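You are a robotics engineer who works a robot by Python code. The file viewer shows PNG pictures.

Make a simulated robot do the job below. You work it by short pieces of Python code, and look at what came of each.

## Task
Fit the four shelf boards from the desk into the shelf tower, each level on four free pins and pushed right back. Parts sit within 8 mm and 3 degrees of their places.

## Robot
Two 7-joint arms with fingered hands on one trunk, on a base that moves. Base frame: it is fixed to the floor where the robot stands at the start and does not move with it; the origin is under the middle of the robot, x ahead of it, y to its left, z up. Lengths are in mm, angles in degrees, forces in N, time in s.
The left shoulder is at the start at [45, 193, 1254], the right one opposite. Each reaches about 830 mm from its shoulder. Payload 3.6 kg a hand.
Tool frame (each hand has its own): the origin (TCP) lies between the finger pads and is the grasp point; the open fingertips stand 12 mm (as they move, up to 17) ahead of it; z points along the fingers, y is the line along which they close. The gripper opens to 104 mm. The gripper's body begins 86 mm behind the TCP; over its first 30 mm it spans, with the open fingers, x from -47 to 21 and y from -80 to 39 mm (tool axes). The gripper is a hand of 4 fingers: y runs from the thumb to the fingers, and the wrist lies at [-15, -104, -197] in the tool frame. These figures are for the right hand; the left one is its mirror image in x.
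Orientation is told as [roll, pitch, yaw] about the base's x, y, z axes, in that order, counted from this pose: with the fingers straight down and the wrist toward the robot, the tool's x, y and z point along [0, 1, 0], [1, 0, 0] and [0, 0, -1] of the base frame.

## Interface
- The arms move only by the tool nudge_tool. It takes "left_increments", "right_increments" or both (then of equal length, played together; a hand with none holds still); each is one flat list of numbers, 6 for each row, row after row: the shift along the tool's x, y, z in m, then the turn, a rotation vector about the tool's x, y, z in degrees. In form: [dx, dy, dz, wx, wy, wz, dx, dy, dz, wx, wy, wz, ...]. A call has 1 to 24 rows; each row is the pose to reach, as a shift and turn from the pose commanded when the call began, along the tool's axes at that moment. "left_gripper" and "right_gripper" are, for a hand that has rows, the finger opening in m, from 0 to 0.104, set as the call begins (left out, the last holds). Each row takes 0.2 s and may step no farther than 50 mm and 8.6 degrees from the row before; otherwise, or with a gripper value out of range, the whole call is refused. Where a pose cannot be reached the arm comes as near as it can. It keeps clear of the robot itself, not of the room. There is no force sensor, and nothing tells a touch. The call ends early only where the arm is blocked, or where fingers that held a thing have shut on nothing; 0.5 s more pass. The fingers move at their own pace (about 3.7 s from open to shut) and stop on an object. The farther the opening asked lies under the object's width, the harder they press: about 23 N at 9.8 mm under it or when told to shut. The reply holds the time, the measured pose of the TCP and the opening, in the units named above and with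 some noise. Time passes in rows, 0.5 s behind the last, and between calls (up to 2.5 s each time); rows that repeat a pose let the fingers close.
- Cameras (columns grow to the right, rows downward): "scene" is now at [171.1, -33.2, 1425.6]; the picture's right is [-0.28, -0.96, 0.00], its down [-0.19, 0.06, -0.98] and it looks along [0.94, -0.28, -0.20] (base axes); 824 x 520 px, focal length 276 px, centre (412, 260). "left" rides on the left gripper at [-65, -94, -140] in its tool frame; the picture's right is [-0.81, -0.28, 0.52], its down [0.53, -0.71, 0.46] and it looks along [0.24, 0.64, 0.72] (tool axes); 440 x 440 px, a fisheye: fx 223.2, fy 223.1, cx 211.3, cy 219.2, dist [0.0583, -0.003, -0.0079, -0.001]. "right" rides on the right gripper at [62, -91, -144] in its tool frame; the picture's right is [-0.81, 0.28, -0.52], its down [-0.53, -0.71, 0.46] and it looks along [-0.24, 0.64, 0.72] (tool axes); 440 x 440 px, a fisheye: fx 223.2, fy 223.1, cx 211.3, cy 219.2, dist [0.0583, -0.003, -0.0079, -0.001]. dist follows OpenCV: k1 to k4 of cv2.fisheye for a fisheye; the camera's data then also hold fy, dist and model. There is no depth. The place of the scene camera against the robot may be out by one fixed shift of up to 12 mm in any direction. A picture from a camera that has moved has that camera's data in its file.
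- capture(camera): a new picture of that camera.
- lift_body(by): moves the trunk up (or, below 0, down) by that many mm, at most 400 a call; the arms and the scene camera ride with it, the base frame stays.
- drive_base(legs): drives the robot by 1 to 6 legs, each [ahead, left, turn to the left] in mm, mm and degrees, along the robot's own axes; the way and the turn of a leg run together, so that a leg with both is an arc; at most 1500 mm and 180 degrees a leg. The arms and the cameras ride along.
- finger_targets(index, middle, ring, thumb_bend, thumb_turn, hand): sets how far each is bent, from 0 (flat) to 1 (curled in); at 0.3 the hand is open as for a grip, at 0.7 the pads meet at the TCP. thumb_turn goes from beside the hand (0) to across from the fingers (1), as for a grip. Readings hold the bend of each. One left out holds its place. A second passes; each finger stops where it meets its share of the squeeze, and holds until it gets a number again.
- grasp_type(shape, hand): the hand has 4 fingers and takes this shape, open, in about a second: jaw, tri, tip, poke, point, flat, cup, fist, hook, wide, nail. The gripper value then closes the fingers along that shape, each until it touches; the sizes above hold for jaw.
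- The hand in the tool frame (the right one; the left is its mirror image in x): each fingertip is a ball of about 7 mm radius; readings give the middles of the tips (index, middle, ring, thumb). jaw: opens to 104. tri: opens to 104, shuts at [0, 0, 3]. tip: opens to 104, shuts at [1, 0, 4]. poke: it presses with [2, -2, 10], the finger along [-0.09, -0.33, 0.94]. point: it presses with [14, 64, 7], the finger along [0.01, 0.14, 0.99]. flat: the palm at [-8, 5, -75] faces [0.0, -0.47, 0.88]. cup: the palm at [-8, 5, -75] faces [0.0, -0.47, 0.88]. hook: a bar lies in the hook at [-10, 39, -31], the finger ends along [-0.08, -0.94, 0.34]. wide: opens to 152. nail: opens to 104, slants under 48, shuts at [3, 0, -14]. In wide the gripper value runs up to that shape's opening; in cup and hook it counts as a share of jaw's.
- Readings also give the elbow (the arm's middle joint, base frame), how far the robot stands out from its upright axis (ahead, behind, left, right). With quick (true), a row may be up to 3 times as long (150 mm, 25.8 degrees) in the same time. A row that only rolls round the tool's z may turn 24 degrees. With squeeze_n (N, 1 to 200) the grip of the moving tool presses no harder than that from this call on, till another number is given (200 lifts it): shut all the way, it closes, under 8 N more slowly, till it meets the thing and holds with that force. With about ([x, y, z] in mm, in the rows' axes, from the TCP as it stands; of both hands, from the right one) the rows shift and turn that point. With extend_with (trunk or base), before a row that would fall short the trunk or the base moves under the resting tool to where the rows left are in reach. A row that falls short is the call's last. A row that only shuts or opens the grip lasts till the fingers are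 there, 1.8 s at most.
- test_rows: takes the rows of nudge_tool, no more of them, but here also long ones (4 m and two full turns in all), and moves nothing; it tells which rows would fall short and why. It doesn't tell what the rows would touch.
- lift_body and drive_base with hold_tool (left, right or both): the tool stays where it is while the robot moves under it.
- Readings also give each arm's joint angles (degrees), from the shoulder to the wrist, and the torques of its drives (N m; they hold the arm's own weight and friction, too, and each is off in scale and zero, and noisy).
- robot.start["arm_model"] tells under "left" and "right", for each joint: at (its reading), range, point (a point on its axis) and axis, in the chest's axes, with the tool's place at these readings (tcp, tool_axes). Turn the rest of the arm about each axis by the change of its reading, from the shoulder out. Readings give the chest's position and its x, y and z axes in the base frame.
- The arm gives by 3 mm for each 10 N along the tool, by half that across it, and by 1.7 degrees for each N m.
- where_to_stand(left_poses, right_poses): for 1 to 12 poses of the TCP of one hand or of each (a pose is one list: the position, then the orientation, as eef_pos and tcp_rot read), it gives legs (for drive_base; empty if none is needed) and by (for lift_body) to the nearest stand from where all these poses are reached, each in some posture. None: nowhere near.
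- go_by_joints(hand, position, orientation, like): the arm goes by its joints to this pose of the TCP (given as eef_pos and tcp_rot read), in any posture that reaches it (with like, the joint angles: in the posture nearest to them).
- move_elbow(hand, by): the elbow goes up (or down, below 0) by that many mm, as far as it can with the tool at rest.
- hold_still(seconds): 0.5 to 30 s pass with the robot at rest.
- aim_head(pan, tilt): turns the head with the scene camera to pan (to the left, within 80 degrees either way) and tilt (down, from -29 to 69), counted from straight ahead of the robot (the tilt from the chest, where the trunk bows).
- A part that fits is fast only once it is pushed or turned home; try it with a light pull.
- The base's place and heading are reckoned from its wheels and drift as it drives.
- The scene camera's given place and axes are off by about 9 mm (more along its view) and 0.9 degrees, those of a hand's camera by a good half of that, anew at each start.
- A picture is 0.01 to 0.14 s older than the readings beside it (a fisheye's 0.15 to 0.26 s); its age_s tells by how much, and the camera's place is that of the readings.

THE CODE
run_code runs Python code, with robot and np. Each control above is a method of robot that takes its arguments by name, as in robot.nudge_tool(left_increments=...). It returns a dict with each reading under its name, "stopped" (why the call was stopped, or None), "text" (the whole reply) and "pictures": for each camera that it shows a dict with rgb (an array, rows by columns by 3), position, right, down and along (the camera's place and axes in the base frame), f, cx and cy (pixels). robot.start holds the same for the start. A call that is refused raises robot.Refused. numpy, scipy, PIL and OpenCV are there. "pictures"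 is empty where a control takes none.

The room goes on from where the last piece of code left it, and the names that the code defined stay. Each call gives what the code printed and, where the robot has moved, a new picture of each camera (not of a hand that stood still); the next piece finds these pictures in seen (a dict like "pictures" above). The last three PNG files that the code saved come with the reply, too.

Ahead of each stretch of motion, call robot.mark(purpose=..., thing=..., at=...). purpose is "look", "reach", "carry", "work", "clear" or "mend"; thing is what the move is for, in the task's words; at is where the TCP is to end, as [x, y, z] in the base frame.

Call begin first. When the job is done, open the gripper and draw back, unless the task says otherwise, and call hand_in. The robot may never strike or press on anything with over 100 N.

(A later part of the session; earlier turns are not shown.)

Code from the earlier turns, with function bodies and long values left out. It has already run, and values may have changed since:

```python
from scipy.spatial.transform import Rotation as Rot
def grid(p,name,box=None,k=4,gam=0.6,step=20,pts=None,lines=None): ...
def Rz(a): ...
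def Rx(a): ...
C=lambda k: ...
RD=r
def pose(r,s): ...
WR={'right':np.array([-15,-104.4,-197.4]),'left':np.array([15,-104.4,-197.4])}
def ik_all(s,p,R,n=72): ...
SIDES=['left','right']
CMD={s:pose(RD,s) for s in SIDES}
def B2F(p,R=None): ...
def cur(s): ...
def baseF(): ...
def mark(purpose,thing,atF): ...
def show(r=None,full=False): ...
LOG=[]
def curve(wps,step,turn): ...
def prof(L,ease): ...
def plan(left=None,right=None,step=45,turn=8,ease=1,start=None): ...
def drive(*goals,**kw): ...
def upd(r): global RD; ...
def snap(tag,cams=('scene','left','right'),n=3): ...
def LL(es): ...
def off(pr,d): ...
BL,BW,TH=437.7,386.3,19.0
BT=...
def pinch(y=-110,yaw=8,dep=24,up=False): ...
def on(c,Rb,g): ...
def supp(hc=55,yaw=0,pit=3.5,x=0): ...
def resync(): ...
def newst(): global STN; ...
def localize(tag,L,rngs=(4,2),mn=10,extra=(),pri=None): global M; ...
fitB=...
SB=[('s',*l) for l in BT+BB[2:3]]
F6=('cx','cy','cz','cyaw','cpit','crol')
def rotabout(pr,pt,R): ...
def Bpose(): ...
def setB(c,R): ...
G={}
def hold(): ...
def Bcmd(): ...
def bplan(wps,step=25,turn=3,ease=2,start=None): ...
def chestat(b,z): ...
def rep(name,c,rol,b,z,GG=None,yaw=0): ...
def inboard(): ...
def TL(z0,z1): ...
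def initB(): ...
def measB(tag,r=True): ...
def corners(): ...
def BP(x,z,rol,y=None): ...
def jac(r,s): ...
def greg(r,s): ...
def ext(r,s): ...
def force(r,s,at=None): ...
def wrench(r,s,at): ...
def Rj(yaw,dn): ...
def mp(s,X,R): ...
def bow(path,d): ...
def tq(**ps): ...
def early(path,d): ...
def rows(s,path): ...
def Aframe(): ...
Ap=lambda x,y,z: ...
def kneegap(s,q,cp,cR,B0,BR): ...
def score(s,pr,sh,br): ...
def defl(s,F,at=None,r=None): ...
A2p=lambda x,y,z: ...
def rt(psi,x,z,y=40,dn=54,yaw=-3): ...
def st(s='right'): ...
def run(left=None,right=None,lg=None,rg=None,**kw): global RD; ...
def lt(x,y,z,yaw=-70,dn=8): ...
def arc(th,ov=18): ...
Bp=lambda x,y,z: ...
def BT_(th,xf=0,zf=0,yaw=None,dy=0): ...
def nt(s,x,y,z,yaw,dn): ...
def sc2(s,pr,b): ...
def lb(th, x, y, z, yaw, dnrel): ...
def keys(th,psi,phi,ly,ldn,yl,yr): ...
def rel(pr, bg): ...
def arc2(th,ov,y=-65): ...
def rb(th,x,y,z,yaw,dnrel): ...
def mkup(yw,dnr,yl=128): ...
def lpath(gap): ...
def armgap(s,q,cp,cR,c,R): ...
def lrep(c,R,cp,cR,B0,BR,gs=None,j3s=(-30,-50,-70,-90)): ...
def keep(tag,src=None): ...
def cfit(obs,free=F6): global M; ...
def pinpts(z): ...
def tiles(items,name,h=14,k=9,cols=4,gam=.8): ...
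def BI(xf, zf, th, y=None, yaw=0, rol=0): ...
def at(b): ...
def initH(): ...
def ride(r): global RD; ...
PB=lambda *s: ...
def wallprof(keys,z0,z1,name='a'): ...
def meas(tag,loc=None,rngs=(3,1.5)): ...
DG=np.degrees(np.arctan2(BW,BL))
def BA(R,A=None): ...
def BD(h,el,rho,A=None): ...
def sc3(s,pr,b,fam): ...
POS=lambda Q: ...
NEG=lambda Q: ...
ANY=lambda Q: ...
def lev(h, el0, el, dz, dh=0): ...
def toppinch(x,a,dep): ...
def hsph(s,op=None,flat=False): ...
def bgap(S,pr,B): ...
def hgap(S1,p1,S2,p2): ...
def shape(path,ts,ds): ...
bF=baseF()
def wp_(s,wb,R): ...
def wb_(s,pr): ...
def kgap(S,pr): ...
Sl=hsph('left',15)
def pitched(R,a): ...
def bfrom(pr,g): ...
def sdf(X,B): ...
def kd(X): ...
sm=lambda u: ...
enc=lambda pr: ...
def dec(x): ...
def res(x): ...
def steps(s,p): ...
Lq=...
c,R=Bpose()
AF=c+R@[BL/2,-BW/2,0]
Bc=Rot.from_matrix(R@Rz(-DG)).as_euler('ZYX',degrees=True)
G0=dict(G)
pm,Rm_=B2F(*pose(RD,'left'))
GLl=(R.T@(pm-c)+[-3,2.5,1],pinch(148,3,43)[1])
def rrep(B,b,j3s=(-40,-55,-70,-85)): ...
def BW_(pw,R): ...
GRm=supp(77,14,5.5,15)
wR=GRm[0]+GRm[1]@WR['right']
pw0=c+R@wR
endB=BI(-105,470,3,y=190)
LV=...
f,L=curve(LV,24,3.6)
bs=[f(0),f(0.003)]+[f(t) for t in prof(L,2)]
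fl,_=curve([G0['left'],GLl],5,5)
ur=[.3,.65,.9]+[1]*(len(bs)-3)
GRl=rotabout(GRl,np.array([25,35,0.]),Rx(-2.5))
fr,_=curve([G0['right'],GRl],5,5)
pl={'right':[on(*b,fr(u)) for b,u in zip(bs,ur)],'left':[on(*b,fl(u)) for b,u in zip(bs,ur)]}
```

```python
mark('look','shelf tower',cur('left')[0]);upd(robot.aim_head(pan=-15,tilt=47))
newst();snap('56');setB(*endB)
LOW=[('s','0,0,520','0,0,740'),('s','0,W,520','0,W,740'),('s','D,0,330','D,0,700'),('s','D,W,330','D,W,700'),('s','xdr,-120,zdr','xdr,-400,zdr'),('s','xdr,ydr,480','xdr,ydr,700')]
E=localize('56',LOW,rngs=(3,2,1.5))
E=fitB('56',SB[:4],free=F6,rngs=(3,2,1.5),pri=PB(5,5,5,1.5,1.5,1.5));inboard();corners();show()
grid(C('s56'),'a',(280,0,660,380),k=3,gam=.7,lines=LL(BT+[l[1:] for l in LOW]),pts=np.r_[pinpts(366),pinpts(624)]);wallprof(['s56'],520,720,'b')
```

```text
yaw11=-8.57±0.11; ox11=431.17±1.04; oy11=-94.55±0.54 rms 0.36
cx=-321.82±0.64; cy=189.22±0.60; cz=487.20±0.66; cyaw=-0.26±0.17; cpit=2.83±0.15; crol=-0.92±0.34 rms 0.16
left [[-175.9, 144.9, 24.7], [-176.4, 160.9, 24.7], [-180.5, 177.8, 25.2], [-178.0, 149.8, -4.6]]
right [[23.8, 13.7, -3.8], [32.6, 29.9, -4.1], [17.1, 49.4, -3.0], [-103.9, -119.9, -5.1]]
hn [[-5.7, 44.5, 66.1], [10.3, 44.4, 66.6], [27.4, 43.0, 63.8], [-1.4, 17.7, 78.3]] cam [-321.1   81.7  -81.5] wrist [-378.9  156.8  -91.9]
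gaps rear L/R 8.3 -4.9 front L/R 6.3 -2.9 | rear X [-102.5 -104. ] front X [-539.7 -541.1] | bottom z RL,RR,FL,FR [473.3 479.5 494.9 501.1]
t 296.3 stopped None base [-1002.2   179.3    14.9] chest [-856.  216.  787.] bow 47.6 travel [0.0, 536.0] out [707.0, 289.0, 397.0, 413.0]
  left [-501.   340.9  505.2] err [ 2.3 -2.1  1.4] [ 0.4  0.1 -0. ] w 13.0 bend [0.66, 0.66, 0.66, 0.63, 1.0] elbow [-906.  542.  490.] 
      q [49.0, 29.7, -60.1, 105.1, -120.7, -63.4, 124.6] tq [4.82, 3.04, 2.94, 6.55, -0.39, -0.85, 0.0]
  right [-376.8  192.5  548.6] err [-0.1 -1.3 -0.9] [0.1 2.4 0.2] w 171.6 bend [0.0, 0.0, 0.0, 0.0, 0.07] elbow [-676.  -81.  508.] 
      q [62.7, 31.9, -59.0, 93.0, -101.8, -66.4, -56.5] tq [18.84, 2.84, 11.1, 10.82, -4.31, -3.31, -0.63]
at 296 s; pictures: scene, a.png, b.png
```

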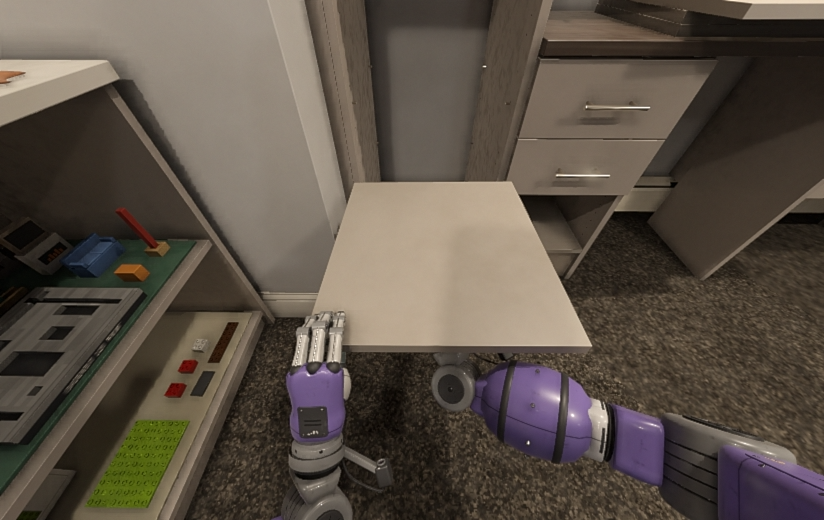

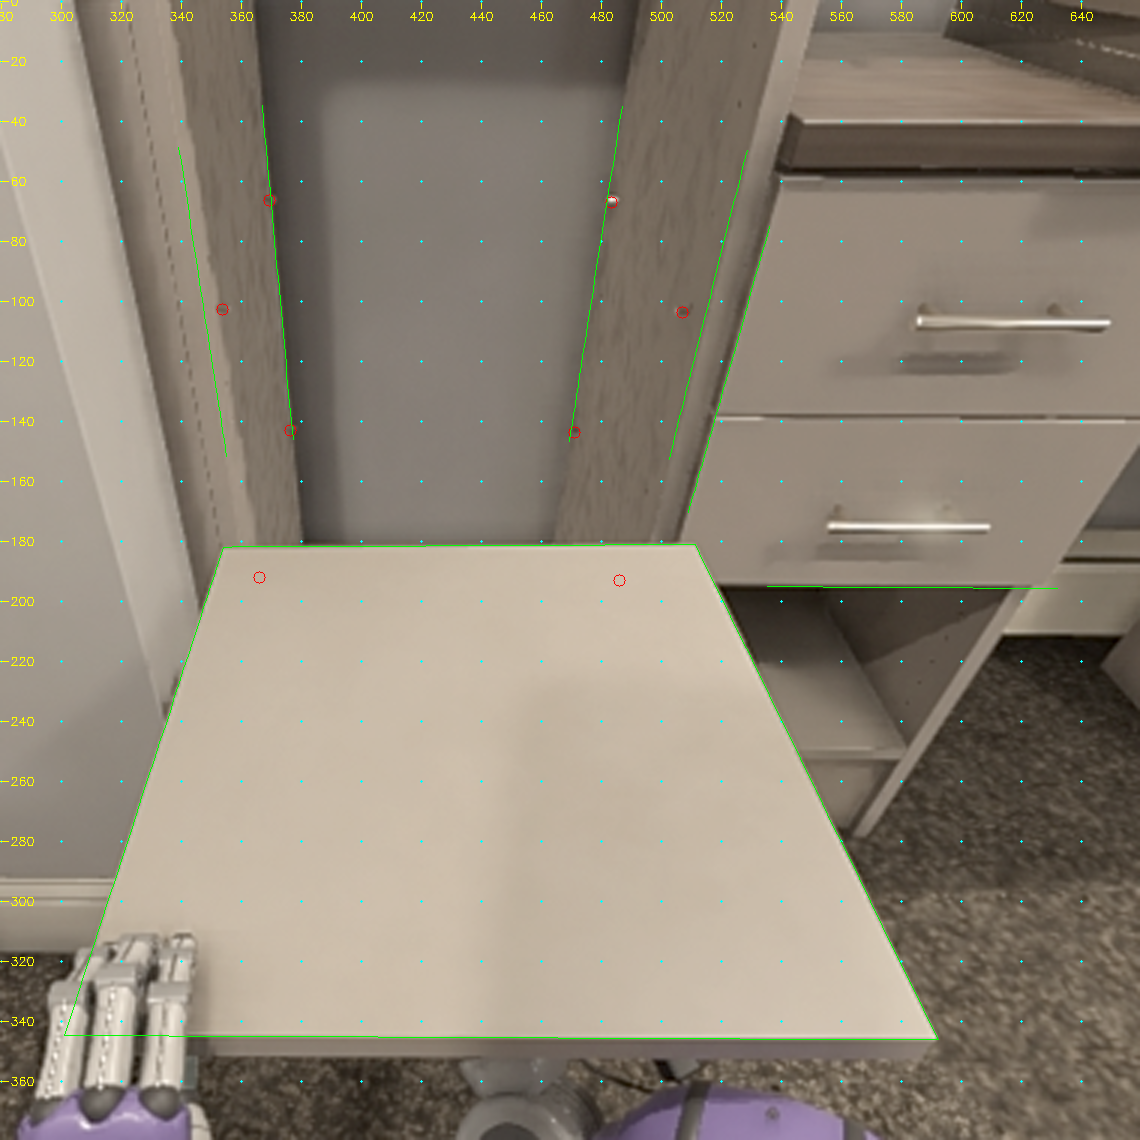

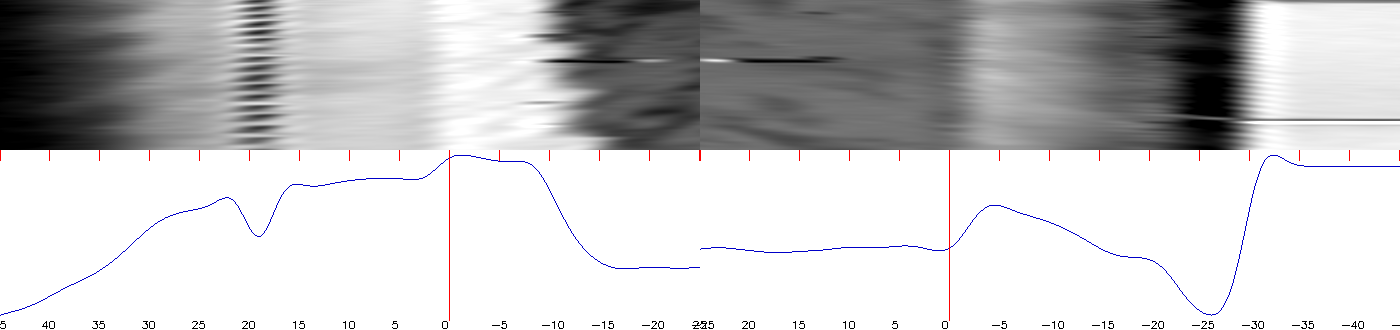

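```python
hold();INT={}
def ride(r):
    global RD
    for s in SIDES:
        p0,Ra=pose(RD,s);p1,Rb=pose(r,s);D=Rb@Ra.T;o=INT.get(s) or CMD[s];INT[s]=(p1+D@(o[0]-p0),D@o[1])
    RD=r;LOG.append(r);resync()
    if r['stopped']: print('STOPPED',r['stopped'])
    return not r['stopped']
_run=run
def run(**kw):
    for s in SIDES:
        if kw.get(s) is not None: INT.pop(s,None)
    return _run(**kw)
def icur(s): return B2F(*(INT.get(s) or CMD[s]))
PIN='left'
def hold():
    c,R=Bpose()
    for s in SIDES:
        p,Rh=icur(s);G[s]=(R.T@(p-c),R.T@Rh)
def Bcmd(): return bfrom(icur(PIN),G[PIN])
def meas(tag,loc=None,rngs=(3,1.5)):
    if loc: newst()
    snap(tag,cams=('scene',))
    if loc: localize(tag,loc,rngs=(3,2,1.5))
    setB(*Bcmd());E=fitB(tag,SB[:4],free=F6,rngs=rngs,pri=PB(5,5,5,1.5,1.5,1.5));inboard();corners();return E
b=baseF();mark('carry','shelf board',on(*BI(420,372,7),G['left'])[0])
if drive(b+[68,3,0]):
    E=meas('57',LOW);show();wallprof(['s57'],520,720,'b')
```

```text
hold {'left': array([-182.8,  152.8,   10.1]), 'right': array([-57.9,   3.4,  59.6])} [-142.3   15.4  -90.6] [-26.8   7.2  56.3]
yaw12=-8.51±0.12; ox12=431.26±0.90; oy12=-95.92±0.50 rms 0.35
s57 0,0,520 | 0,0,740 30 0.63 0.06
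cx=-254.41±0.63; cy=193.08±0.59; cz=487.33±0.66; cyaw=-0.35±0.17; cpit=2.71±0.15; crol=-0.98±0.34 rms 0.1
left [[-175.5, 145.4, 25.7], [-176.6, 162.9, 26.0], [-180.3, 179.5, 26.0], [-177.8, 150.3, -3.6]]
right [[24.8, 13.2, -4.9], [33.4, 29.0, -4.4], [17.3, 47.5, -2.7], [-103.1, -120.2, -6.1]]
hn [[-5.7, 44.5, 66.1], [11.8, 44.4, 66.1], [28.6, 42.6, 63.8], [-1.4, 17.7, 78.3]] cam [-321.2   82.8  -80.2] wrist [-378.8  158.1  -90.4]
gaps rear L/R 4.8 -1.4 front L/R 2.1 1.3 | rear X [-34.8 -36.8] front X [-472. -474.] | bottom z RL,RR,FL,FR [473.7 480.3 494.3 501. ]
t 297.5 stopped None base [-928.9  183.7   14.7] chest [-787.  224.  789.] bow 47.6 travel [1.0, 537.0] out [707.0, 289.0, 397.0, 413.0]
  left [-433.   345.6  505.8] err [0. 0. 0.] [0. 0. 0.] w 13.2 bend [0.66, 0.66, 0.66, 0.63, 1.0] elbow [-839.  544.  492.] 
      q [49.0, 29.8, -60.1, 105.1, -120.7, -63.4, 124.6] tq [4.85, 3.11, 3.14, 6.64, -0.36, -0.87, 0.09]
  right [-308.5  196.   547.6] err [0. 0. 0.] [0. 0. 0.] w 171.5 bend [0.0, 0.0, 0.0, 0.0, 0.07] elbow [-606.  -79.  510.] 
      q [62.7, 31.8, -59.0, 93.0, -101.8, -66.4, -56.5] tq [18.82, 3.17, 11.22, 11.1, -4.36, -3.27, -0.69]
at 297 s; pictures: scene, right, left, b.png
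```

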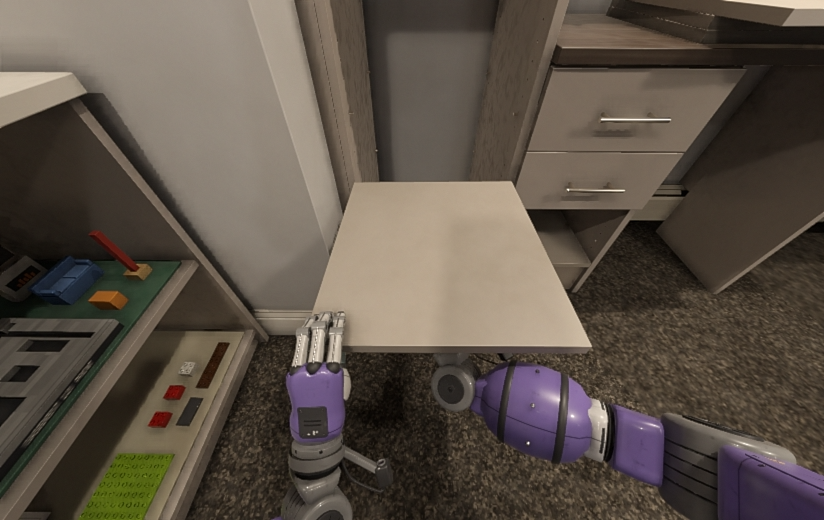

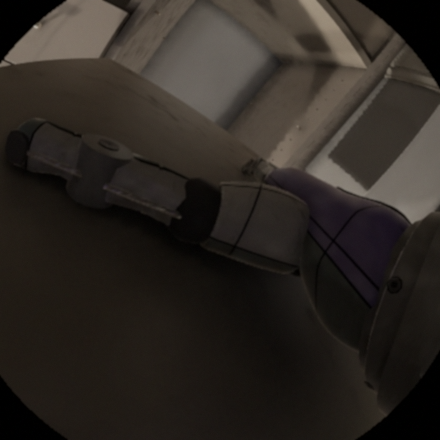

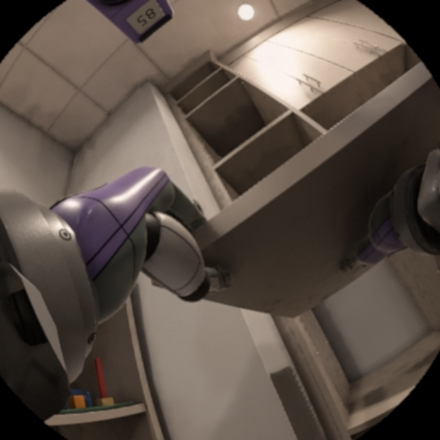

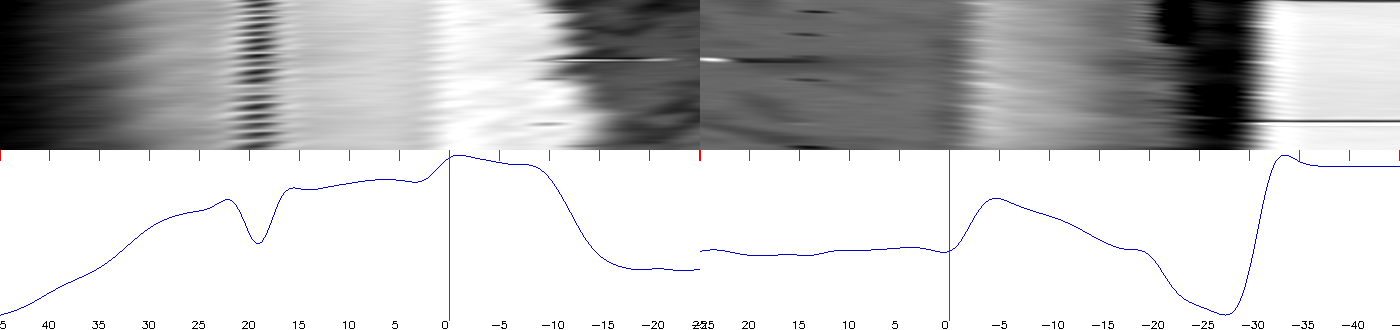

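```python
hold()
pl=bplan([BI(-20,474,3,y=200.5,yaw=2.2,rol=-.5),BI(-4,472,3,y=200,yaw=3,rol=-.3),BI(-2,472,3,y=191.5,yaw=3,rol=-.3)],step=9,turn=1,ease=1);print(len(pl['left']),steps('right',pl['right']))
if tq(**pl)=='ok' and run(**pl):
    E=meas('58');show()
```

```text
7 (np.float64(8.2), np.float64(2.37))
cx=-220.81±0.79; cy=183.34±0.55; cz=483.45±0.78; cyaw=3.29±0.18; cpit=3.08±0.15; crol=-0.34±0.33 rms 0.13
left [[-177.7, 145.0, 24.9], [-180.5, 161.4, 24.9], [-183.3, 178.6, 24.2], [-180.2, 151.7, -4.6]]
right [[25.1, 13.4, -4.8], [33.8, 29.2, -4.4], [17.9, 49.7, -3.8], [-103.0, -119.8, -6.0]]
hn [[-5.7, 44.5, 66.1], [10.8, 43.2, 64.6], [28.1, 41.2, 63.3], [0.4, 17.3, 78.2]] cam [-323.5   83.5  -81.6] wrist [-380.5  159.3  -92. ]
gaps rear L/R 1.1 3.1 front L/R 26.2 -22.0 | rear X [-13.8   8.5] front X [-450.1 -427.8] | bottom z RL,RR,FL,FR [470.5 472.8 494.1 496.4]
t 299.3 stopped None base [-928.5  183.7   14.7] chest [-787.  224.  788.] bow 47.6 travel [1.0, 537.0] out [735.0, 289.0, 363.0, 425.0]
  left [-410.6  323.5  504.1] err [-0.9 -0.2  0.8] [ 0.4 -0.  -0.2] w 13.2 bend [0.66, 0.66, 0.66, 0.63, 1.0] elbow [-814.  516.  478.] 
      q [51.9, 23.2, -61.2, 100.6, -119.0, -63.6, 119.3] tq [5.56, 2.28, 3.17, 7.28, -0.56, -0.96, 0.01]
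  right [-274.5  182.9  543.8] err [-0.5  2.4 -1.2] [-0.4  2.2  0.5] w 171.7 bend [0.0, 0.0, 0.0, 0.0, 0.07] elbow [-590.  -80.  520.] 
      q [66.4, 34.0, -59.0, 87.9, -102.6, -63.4, -47.4] tq [21.38, 4.14, 12.63, 9.81, -3.59, -3.98, -0.66]
  ! left joints allow a turn about the tool's z of [70.0, 0.0]
  ! right joints allow a turn about the tool's z of [100.0, -90.0]
at 299 s; pictures: scene, right, left
```

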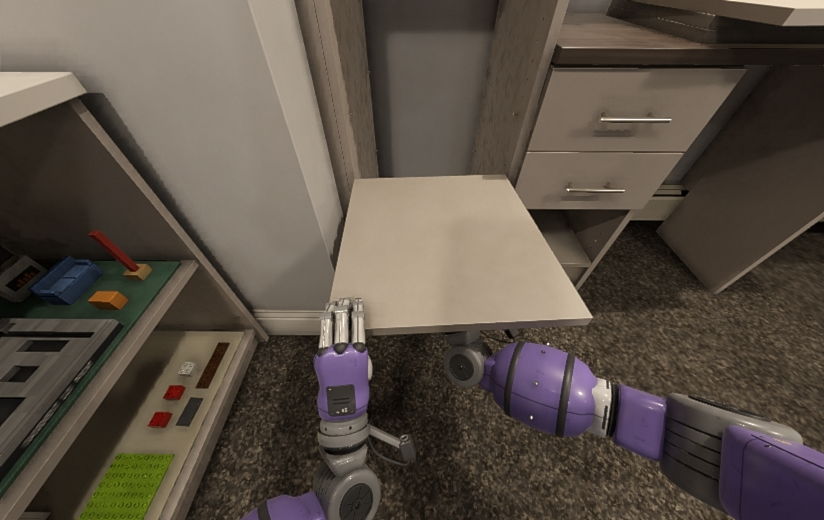

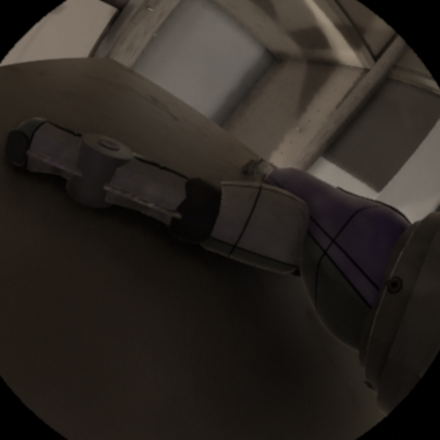

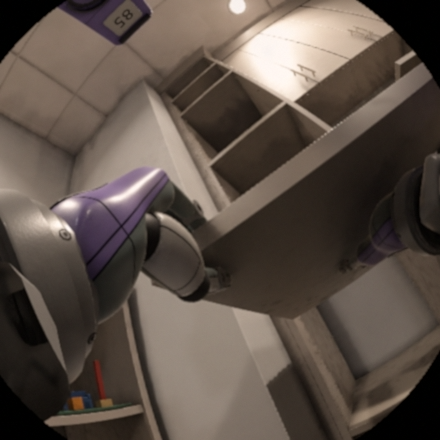

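```python
W_=[BI(x,472,3,y=y,yaw=yw,rol=-.3) for x,y,yw in [(-2,187,2.9),(-1,186.5,2.4),(3,188,1.6),(10,190,.8),(18,191.5,.2)]]
pl={s:[on(*b,G[s]) for b in W_] for s in SIDES}
if tq(**pl)=='ok' and run(**pl):
    E=meas('59');show();st();st('left')
```

```text
cx=-200.57±0.82; cy=193.52±0.60; cz=483.27±0.73; cyaw=0.54±0.19; cpit=2.77±0.15; crol=-0.00±0.33 rms 0.1
left [[-176.3, 146.6, 25.4], [-179.1, 163.0, 25.3], [-182.0, 180.2, 24.4], [-178.9, 153.2, -4.2]]
right [[26.7, 13.5, -3.2], [34.9, 28.7, -3.4], [19.1, 49.2, -2.7], [-102.0, -120.2, -4.5]]
hn [[-5.7, 44.5, 66.1], [10.8, 43.2, 64.6], [28.1, 41.2, 63.3], [0.4, 17.3, 78.2]] cam [-322.3   84.1  -80.1] wrist [-379.5  159.6  -90.8]
gaps rear L/R 1.2 2.5 front L/R 5.4 -1.7 | rear X [16.2 19.9] front X [-421.  -417.3] | bottom z RL,RR,FL,FR [472.7 472.7 493.8 493.9]
t 300.7 stopped None base [-928.5  183.7   14.7] chest [-786.  224.  789.] bow 47.7 travel [1.0, 537.0] out [758.0, 289.0, 378.0, 403.0]
  left [-382.2  344.2  504.2] err [0.6 0.7 0.9] [ 0.3 -0.1  0. ] w 13.2 bend [0.66, 0.66, 0.66, 0.63, 1.0] elbow [-794.  537.  488.] 
      q [57.2, 25.8, -61.8, 97.9, -116.1, -62.5, 124.4] tq [6.68, 2.71, 3.66, 6.13, -0.53, -1.23, 0.04]
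  right [-253.2  194.9  544.6] err [ 1.1  1.1 -0.4] [0.1 2.1 0.5] w 171.7 bend [0.0, 0.0, 0.0, 0.0, 0.07] elbow [-577.  -57.  512.] 
      q [68.8, 29.3, -57.9, 82.4, -102.2, -63.2, -48.4] tq [21.81, 3.48, 11.77, 10.42, -3.4, -3.69, -0.76]
  ! left joints allow a turn about the tool's z of [130.0, -30.0]
  ! right joints allow a turn about the tool's z of [100.0, -70.0]
t 300.7 err [ 1.1  1.1 -0.4] [0.1 2.1 0.5] tau [12.2  0.8  7.4  5.6 -2.9 -3.4 -0.6] F [ 5.1 -2.  18.4] tips [[279.1, 231.3, 478.8], [288.2, 245.9, 478.2], [273.5, 267.3, 479.7], [143.4, 104.8, 483.7]] [0.0, 0.0, 0.0, 0.0, 0.07]
t 300.7 err [0.6 0.7 0.9] [ 0.3 -0.1  0. ] tau [-0.8  0.9  0.1  0.   0.  -0.8  0. ] F [-4.1  2.9 -0.1] tips [[85.3, 375.2, 517.1], [83.4, 391.7, 517.2], [81.5, 409.1, 516.4], [81.7, 381.9, 487.7]] [0.66, 0.66, 0.66, 0.63, 1.0]
at 301 s; pictures: scene, right, left
```

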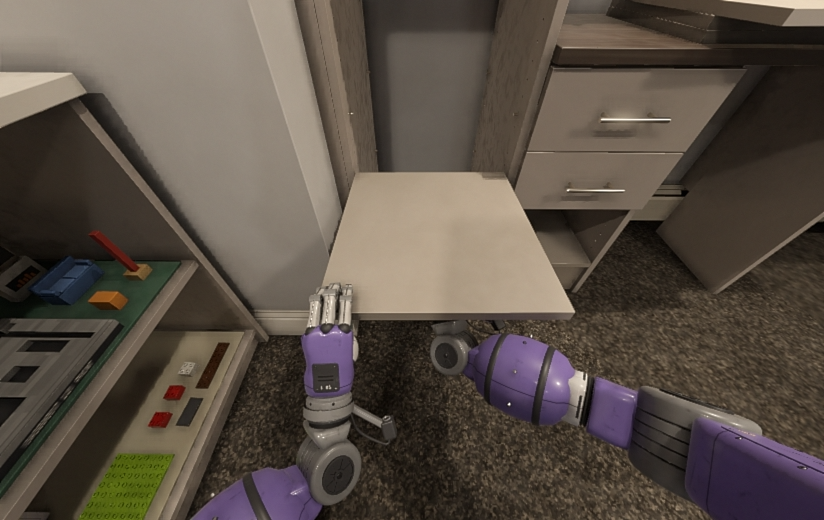

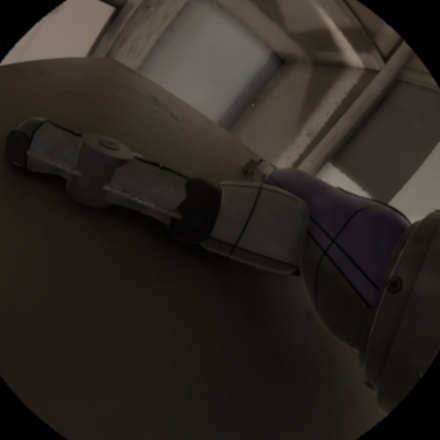

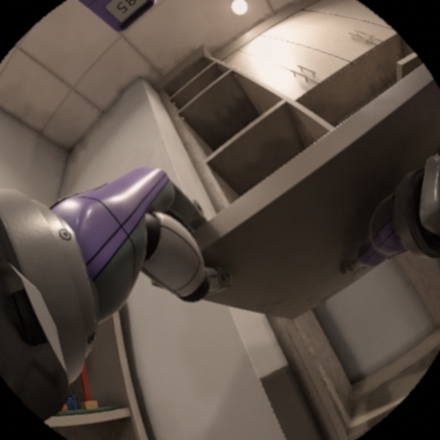

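```python
hold();bF=baseF();cp,cR,B0,BR=at(bF);c,R=Bpose();pm,Rm_=B2F(*pose(RD,'right'));GRm=(R.T@(pm-c),R.T@Rm_)
for xe in (70,90,110):
    for th in (6,9):
        Bq=[BI(xe,440,4),BI(xe,385,th),BI(xe,362,th)]
        print(xe,th,tq(right=[on(*B,G['right']) for B in Bq],left=[on(*B,G['left']) for B in Bq]),rrep(Bq[-1],bF),tq(left=[on(*B,G['left']) for B in Bq+[BI(xe,369,0),BI(xe+30,369,0)]]),wb_('left',on(*BI(xe+30,369,0),G['left'])))
```

```text
70 6 ok ([76, 12, -57, 39, -116, -68, -22], [24, 21, 16, 11], [87, 105, 124, 142]) ok [458.  55. 278.]
70 9 ok ([74, 17, -56, 51, -110, -61, -29], [32, 27, 22, 14], [85, 112, 138, 162]) ok [458.  55. 278.]
90 6 ok ([81, 8, -57, 27, -117, -69, -16], [21, 20, 17, 16], [109, 119, 129, 137]) [('left', 4, 'the arm is stretched; short by 7.0 mm and 0.0 degrees')] [478.  50. 278.]
90 9 ok ([78, 14, -57, 44, -112, -62, -25], [31, 27, 23, 20], [98, 119, 141, 155]) [('left', 4, 'the arm is stretched; short by 7.0 mm and 0.0 degrees')] [478.  50. 278.]
110 6 [('right', 2, 'the arm is stretched; short by 19.0 mm and 0.0 degrees')] None [('left', 4, 'the arm is stretched; short by 27.0 mm and 0.0 degrees')] [497.  45. 278.]
110 9 ok ([82, 11, -57, 33, -114, -62, -19], [29, 26, 23, 21], [116, 130, 145, 156]) [('left', 4, 'the arm is stretched; short by 27.0 mm and 0.0 degrees')] [497.  45. 278.]
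at 301 s; pictures: scene
```

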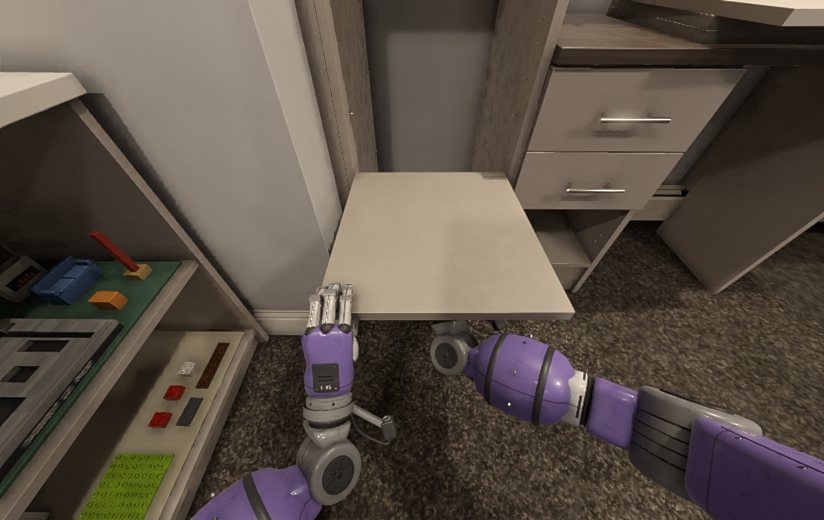

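```python
pl=bplan([BI(48,455,3.5,y=195,yaw=0.05,rol=0)],step=14,ease=1)
if tq(**pl)=='ok' and run(**pl):
    b=baseF()
    if drive(b+[170,0,0]):
        E=meas('60',LOW);show();st();st('left')
```

```text
yaw13=-8.65±0.09; ox13=429.72±0.62; oy13=-96.48±0.44 rms 0.44
s60 0,0,520 | 0,0,740 29 0.81 0.04
cx=-0.75±0.93; cy=194.91±0.60; cz=468.16±0.77; cyaw=0.22±0.20; cpit=3.61±0.15; crol=0.27±0.34 rms 0.14
left [[-177.7, 144.6, 24.8], [-179.0, 162.2, 24.5], [-181.8, 179.4, 23.5], [-178.7, 152.1, -4.9]]
right [[24.5, 13.4, -4.5], [32.7, 28.6, -4.7], [16.9, 49.1, -4.0], [-104.2, -120.2, -5.4]]
hn [[-6.8, 43.9, 64.8], [10.8, 43.2, 64.6], [28.1, 41.2, 63.3], [0.4, 17.3, 78.2]] cam [-322.2   83.2  -81. ] wrist [-379.   158.8  -92.3]
gaps rear L/R 1.1 2.5 front L/R 2.8 0.8 | rear X [217.  218.4] front X [-219.9 -218.5] | bottom z RL,RR,FL,FR [455.3 453.5 482.8 481.1]
t 303.6 stopped None base [-761.8  186.9   14.9] chest [-617.  220.  788.] bow 47.7 travel [0.0, 536.0] out [788.0, 289.0, 366.0, 386.0]
  left [-181.1  345.6  491.7] err [0. 0. 0.] [0. 0. 0.] w 13.6 bend [0.67, 0.66, 0.66, 0.63, 1.0] elbow [-599.  530.  491.] 
      q [61.2, 23.2, -61.7, 90.9, -115.5, -61.6, 128.5] tq [7.9, 2.51, 4.59, 6.33, -0.49, -1.19, 0.04]
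  right [-54.6 196.3 529.3] err [0. 0. 0.] [0. 0. 0.] w 171.6 bend [0.0, 0.0, 0.0, 0.0, 0.07] elbow [-394.  -36.  515.] 
      q [72.5, 26.1, -58.1, 73.0, -103.1, -62.4, -42.9] tq [23.44, 3.51, 11.08, 9.4, -3.35, -4.16, -0.67]
t 303.6 err [0. 0. 0.] [0. 0. 0.] tau [12.8  1.1  6.8  4.8 -2.8 -3.9 -0.5] F [ 3.5 -1.8 19.1] tips [[476.3, 219.7, 462.2], [485.4, 234.3, 461.5], [470.9, 255.8, 463.3], [339.9, 94.1, 468.8]] [0.0, 0.0, 0.0, 0.0, 0.07]
t 303.6 err [0. 0. 0.] [0. 0. 0.] tau [-0.8  1.1  0.7  0.4  0.  -0.7  0. ] F [-2.8  2.6  0.5] tips [[284.7, 362.6, 504.8], [284.4, 380.2, 504.6], [282.7, 397.5, 503.9], [282.3, 370.4, 475.2]] [0.67, 0.66, 0.66, 0.63, 1.0]
at 304 s; pictures: scene, right, left
```

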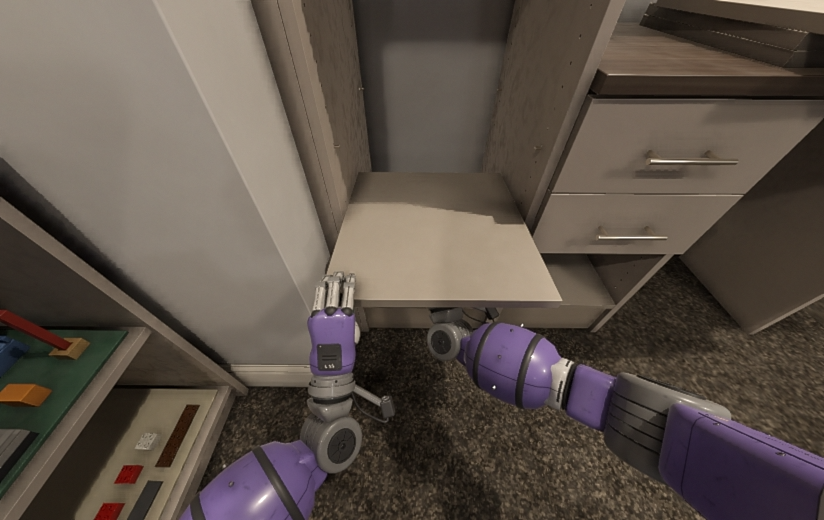

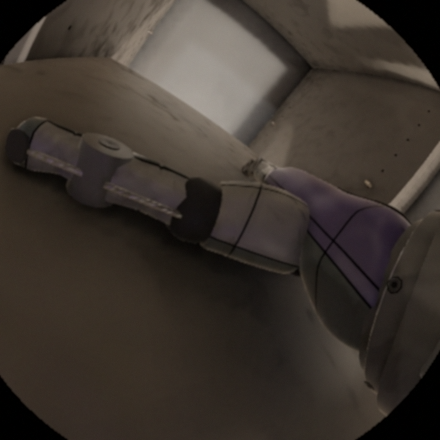

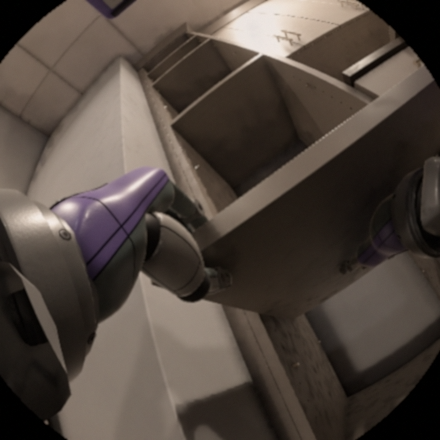

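```python
b=baseF()
if drive(b+[194,-.5,-.05]):
    LOW2=[('s','0,0,520','0,0,850'),('s','0,W,520','0,W,850'),('s','D,0,500','D,0,800'),('s','D,W,500','D,W,800')]+LOW[4:]
    E=meas('61',LOW2);show();st();st('left')
    grid(C('s61'),'a',(270,130,600,400),k=4,gam=.7,lines=LL(BT+[l[1:] for l in LOW2]),pts=np.r_[pinpts(366),pinpts(624)])
```

```text
yaw14=-8.98±0.09; ox14=428.66±0.39; oy14=-95.52±0.45 rms 0.47
s61 D,0,500 | D,0,800 23 0.74 0.12
s61 xdr,-120,zdr | xdr,-400,zdr 15 -0.86 0.12
cx=192.68±1.03; cy=192.89±0.69; cz=466.96±0.86; cyaw=0.17±0.22; cpit=4.65±0.16; crol=0.15±0.34 rms 0.18
left [[-177.6, 144.1, 25.4], [-178.6, 163.1, 25.4], [-181.6, 178.1, 24.8], [-177.2, 150.6, -3.7]]
right [[26.9, 12.2, -3.4], [34.7, 26.8, -4.5], [18.4, 47.3, -3.6], [-101.4, -122.0, -5.8]]
hn [[-6.8, 43.9, 64.8], [12.2, 43.6, 64.9], [27.4, 41.9, 63.2], [-0.8, 18.3, 78.8]] cam [-320.2   82.4  -82.8] wrist [-377.2  157.9  -94.7]
gaps rear L/R 3.3 0.3 front L/R 4.6 -0.9 | rear X [410.3 411.3] front X [-26.  -24.9] | bottom z RL,RR,FL,FR [449.7 448.7 485.2 484.2]
t 305.7 stopped None base [-567.3  176.9   15. ] chest [-422.  218.  788.] bow 47.7 travel [0.0, 536.0] out [787.0, 289.0, 367.0, 388.0]
  left [ 13.2 343.3 494. ] err [0. 0. 0.] [0. 0. 0.] w 13.2 bend [0.66, 0.66, 0.66, 0.63, 1.0] elbow [-408.  524.  490.] 
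      q [61.2, 23.3, -61.6, 91.5, -115.3, -61.1, 128.1] tq [8.36, 2.43, 3.85, 6.51, -0.56, -0.91, -0.02]
  right [141.6 193.1 528.7] err [0. 0. 0.] [0. 0. 0.] w 171.2 bend [0.0, 0.0, 0.0, 0.0, 0.07] elbow [-200.  -44.  514.] 
      q [72.2, 26.4, -57.9, 73.9, -102.4, -61.6, -43.4] tq [22.02, 2.61, 10.73, 10.4, -3.58, -4.03, -0.67]
t 305.7 err [0. 0. 0.] [0. 0. 0.] tau [11.4  0.2  6.4  5.8 -3.1 -3.7 -0.5] F [ 1.1 -1.4 18.9] tips [[671.5, 203.8, 461.4], [680.1, 218.0, 459.7], [665.2, 239.4, 462.0], [535.5, 77.8, 469.1]] [0.0, 0.0, 0.0, 0.0, 0.07]
t 305.7 err [0. 0. 0.] [0. 0. 0.] tau [-0.3  1.  -0.   0.5 -0.  -0.4 -0. ] F [-2.4  1.4  0.2] tips [[478.5, 347.8, 507.0], [478.7, 366.8, 507.2], [476.6, 382.0, 506.9], [477.0, 354.5, 478.0]] [0.66, 0.66, 0.66, 0.63, 1.0]
at 306 s; pictures: scene, right, left, a.png
```

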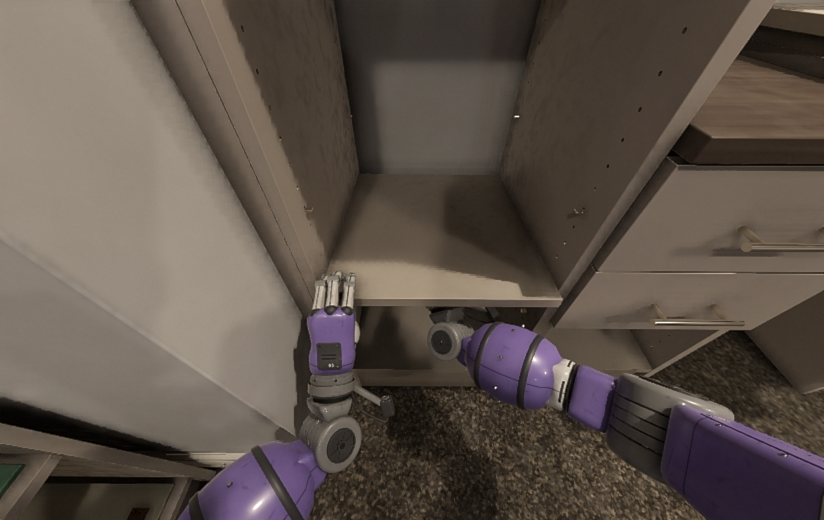

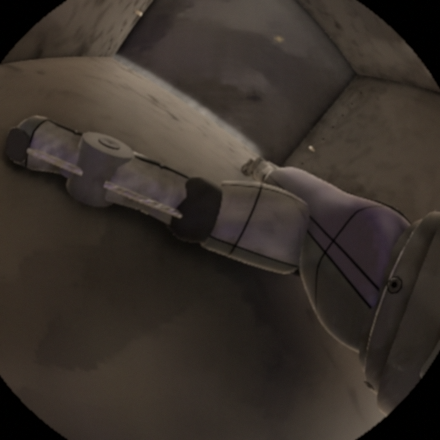

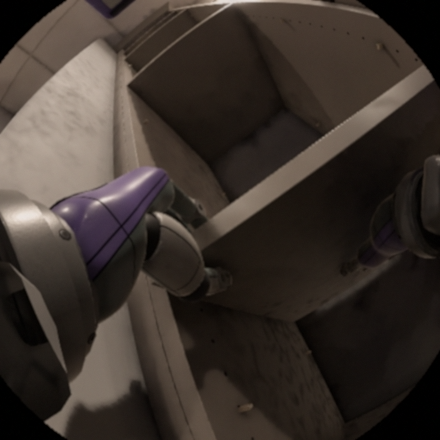

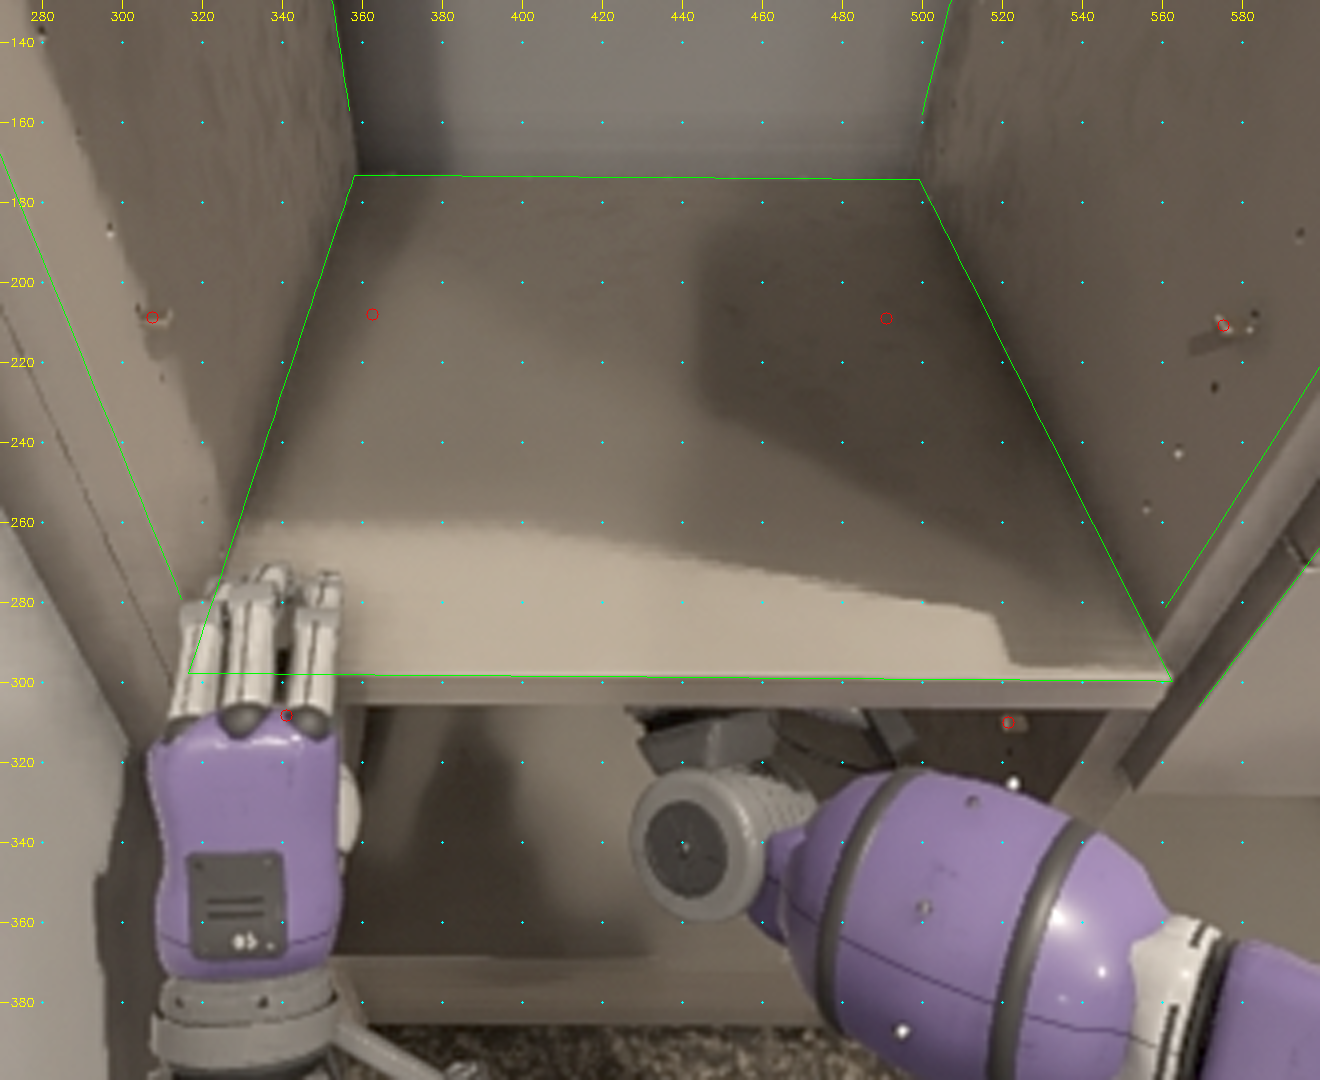

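```python
hold();bF=baseF();cp,cR,B0,BR=at(bF)
Bd=BI(421,368,7,y=194,yaw=0.05)
pl=bplan([BI(420,410,5.8,y=194,yaw=.05),Bd],step=18,ease=2)
for dz in (5,11): pl['right'].append(off(on(*Bd,G['right']),[0,0,-dz]));pl['left'].append(on(*Bd,G['left']))
print(len(pl['left']),tq(**pl),rrep(Bd,bF))
if tq(**pl)=='ok' and run(**pl):
    E=meas('62');show();st();st('left')
```

```text
9 ok ([74, 16, -56, 50, -113, -64, -29], [28, 24, 17, 9], [78, 104, 129, 153])
cx=198.39±1.08; cy=190.94±0.62; cz=401.06±1.02; cyaw=0.72±0.23; cpit=6.19±0.17; crol=0.46±0.37 rms 0.28
left [[-169.4, 147.1, 14.9], [-170.3, 165.5, 16.2], [-174.1, 180.7, 16.4], [-170.1, 153.7, -12.1]]
right [[37.0, 4.7, -11.3], [37.5, 41.3, -9.8], [26.3, 57.7, -21.5], [-93.7, -119.7, -20.5]]
hn [[-6.7, 42.0, 66.1], [11.7, 42.8, 65.3], [27.0, 41.3, 62.4], [-0.4, 18.0, 78.6]] cam [-315.7   87.1  -87.3] wrist [-371.6  163.5  -98.5]
gaps rear L/R 3.2 0.4 front L/R 8.6 -5.1 | rear X [413.7 418.2] front X [-21.4 -16.9] | bottom z RL,RR,FL,FR [379.  375.9 426.2 423.1]
t 308.4 stopped None base [-567.   176.9   15. ] chest [-423.  218.  788.] bow 47.6 travel [0.0, 536.0] out [799.0, 289.0, 342.0, 320.0]
  left [ 25.2 342.5 424.8] err [-0.4 -1.  -2.6] [ 0.2  0.3 -0.4] w 12.5 bend [0.68, 0.67, 0.68, 0.63, 1.0] elbow [-389.  499.  484.] 
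      q [63.3, 18.3, -64.7, 74.3, -118.1, -66.4, 137.9] tq [11.99, 0.53, 5.33, 8.76, -1.51, -2.25, 0.08]
  right [155.7 194.2 449.6] err [0.1 1.2 0. ] [-0.2  0.6  0.3] w 164.9 bend [0.0, 0.01, 0.0, 0.0, 0.03] elbow [-189.   28.  510.] 
      q [76.8, 14.3, -62.6, 41.9, -109.7, -70.1, -25.0] tq [14.4, 1.26, 3.92, 4.45, -0.8, -2.18, -0.08]
  ! left joints allow a turn about the tool's z of [140.0, -60.0]
  ! right joints allow a turn about the tool's z of [40.0, -20.0]
t 308.4 err [0.1 1.2 0. ] [-0.2  0.6  0.3] tau [ 3.   0.1  1.   0.9 -0.4 -1.8  0.1] F [-2.3 -1.6  6. ] tips [[685.7, 194.0, 385.8], [688.2, 230.4, 387.6], [676.7, 247.5, 377.3], [548.3, 76.6, 389.9]] [0.0, 0.01, 0.0, 0.0, 0.03]
t 308.4 err [-0.4 -1.  -2.6] [ 0.2  0.3 -0.4] tau [ 2.8 -0.2  1.8  3.2 -1.  -1.7  0.1] F [-2.4  1.1  8.4] tips [[491.0, 346.4, 435.3], [491.2, 364.8, 436.8], [488.3, 380.1, 437.5], [487.8, 353.3, 408.6]] [0.68, 0.67, 0.68, 0.63, 1.0]
at 308 s; pictures: scene, right, left
```

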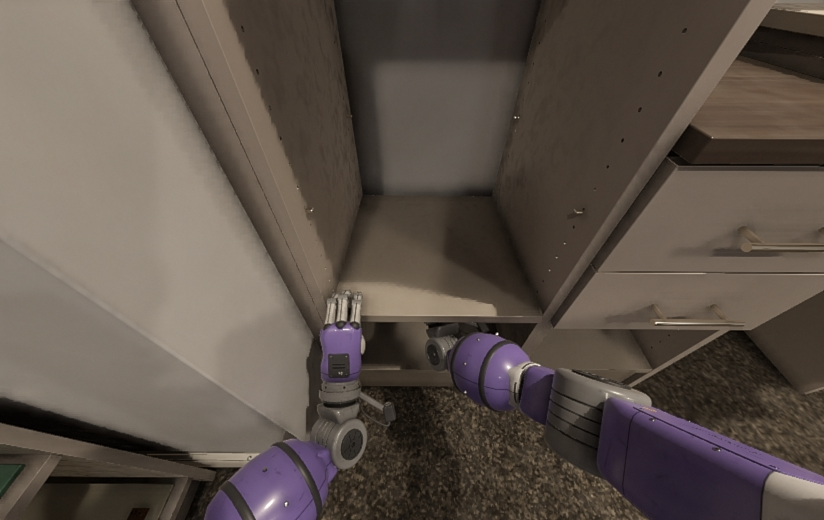

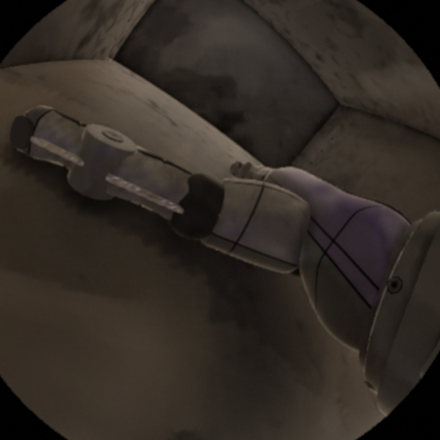

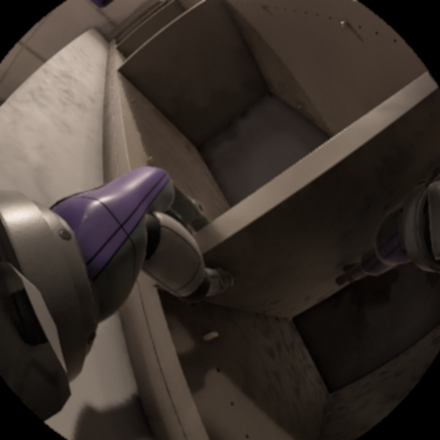

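```python
pL,RL_=cur('left');pR,RR_=cur('right')
Rlev=pinch(0,10,0)[1];gL=(np.array([23.5,343,378.5]),Rlev)
pl=plan(left=[gL],right=[off(cur('right'),[-22,0,-22]),off(cur('right'),[-70,-8,-45]),off(cur('right'),[-135,-25,-62])],step=20,ease=2)
cR_,RRb=BI(420,369,0,y=194);Sf=hsph('right',flat=True)
Bl=[BI(420,369,np.degrees(np.arcsin((l[0][2]-378.5)/396)),y=194) for l in pl['left']]
print(len(pl['left']),tq(**pl),[bgap(Sf,r,b) for r,b in zip(pl['right'],Bl)],wb_('right',pl['right'][-1]),sc3('right',pl['right'][-1],bF,NEG),min(hgap(Sf,r,Sl,l) for r,l in zip(pl['right'],pl['left'])))
push=[off(gL,[d,0,0]) for d in (4,11,18,24,28,30)]
print(tq(left=pl['left']+push))
if tq(**pl)=='ok' and run(**pl):
    st('left');st()
    mark('work','shelf board',push[-1][0])
    if run(left=push): st('left');show()
```

```text
10 ok [3, 11, 21, 28, 33, 36, 38, 37, 36, 35] [ 387. -144.  254.] (22, array([ 70,  19, -88,  50, -94, -93, -31])) 42
ok
t 310.8 err [-0.6  0.2  5.9] [ 0.4 -0.9 -0.2] tau [-1.  -0.9 -1.3 -1.   0.1  1.1  0.1] F [ 1.7 -2.  -4.1] tips [[488.6, 349.6, 397.5], [485.7, 366.0, 397.4], [482.2, 381.1, 399.0], [486.5, 355.3, 369.9]] [0.66, 0.66, 0.66, 0.63, 1.0]
t 310.8 err [-1.  -0.4  1.7] [ 0.  -0.   0.2] tau [ 0.8 -0.7 -0.6 -0.4 -0.1 -0.5  0.1] F [-1.5 -0.6  1.2] tips [[547.2, 182.0, 326.6], [555.1, 206.3, 325.7], [539.9, 226.4, 326.1], [411.3, 59.1, 328.6]] [0.0, 0.0, 0.0, 0.0, 0.02]
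t 312.2 err [-5.2 -2.2  5.5] [ 0.3 -1.  -0. ] tau [ 3.9 -1.9  0.2 -0.4  0.3  2.5  0.2] F [14.8 -2.4 -3.4] tips [[513.9, 344.6, 398.7], [511.7, 361.5, 398.6], [506.4, 377.3, 399.4], [511.5, 351.9, 370.5]] [0.65, 0.64, 0.64, 0.63, 1.0]
t 312.2 stopped None base [-567.1  176.9   15. ] chest [-425.  217.  790.] bow 47.5 travel [0.0, 536.0] out [662.0, 290.0, 260.0, 337.0]
  left [ 48.3 340.8 384. ] err [-5.2 -2.2  5.5] [ 0.3 -1.  -0. ] w 14.0 bend [0.65, 0.64, 0.64, 0.63, 1.0] elbow [-321.  400.  492.] 
      q [70.8, -2.8, -65.1, 30.1, -122.8, -88.6, 153.3] tq [14.69, -4.54, 2.23, 3.67, -0.01, 1.93, 0.15]
  right [ 20.5 169.  388.5] err [-0.1  1.   0.9] [ 0.2 -0.2  0.1] w 168.9 bend [0.0, 0.0, 0.0, 0.0, 0.02] elbow [-262.  -12.  481.] 
      q [60.9, 17.4, -65.0, 50.8, -113.3, -83.6, -29.2] tq [7.16, 1.64, 2.18, 3.5, -0.4, -0.8, -0.15]
  ! left joints allow a turn about the tool's z of [100.0, -10.0]
at 312 s; pictures: scene, right, left
```

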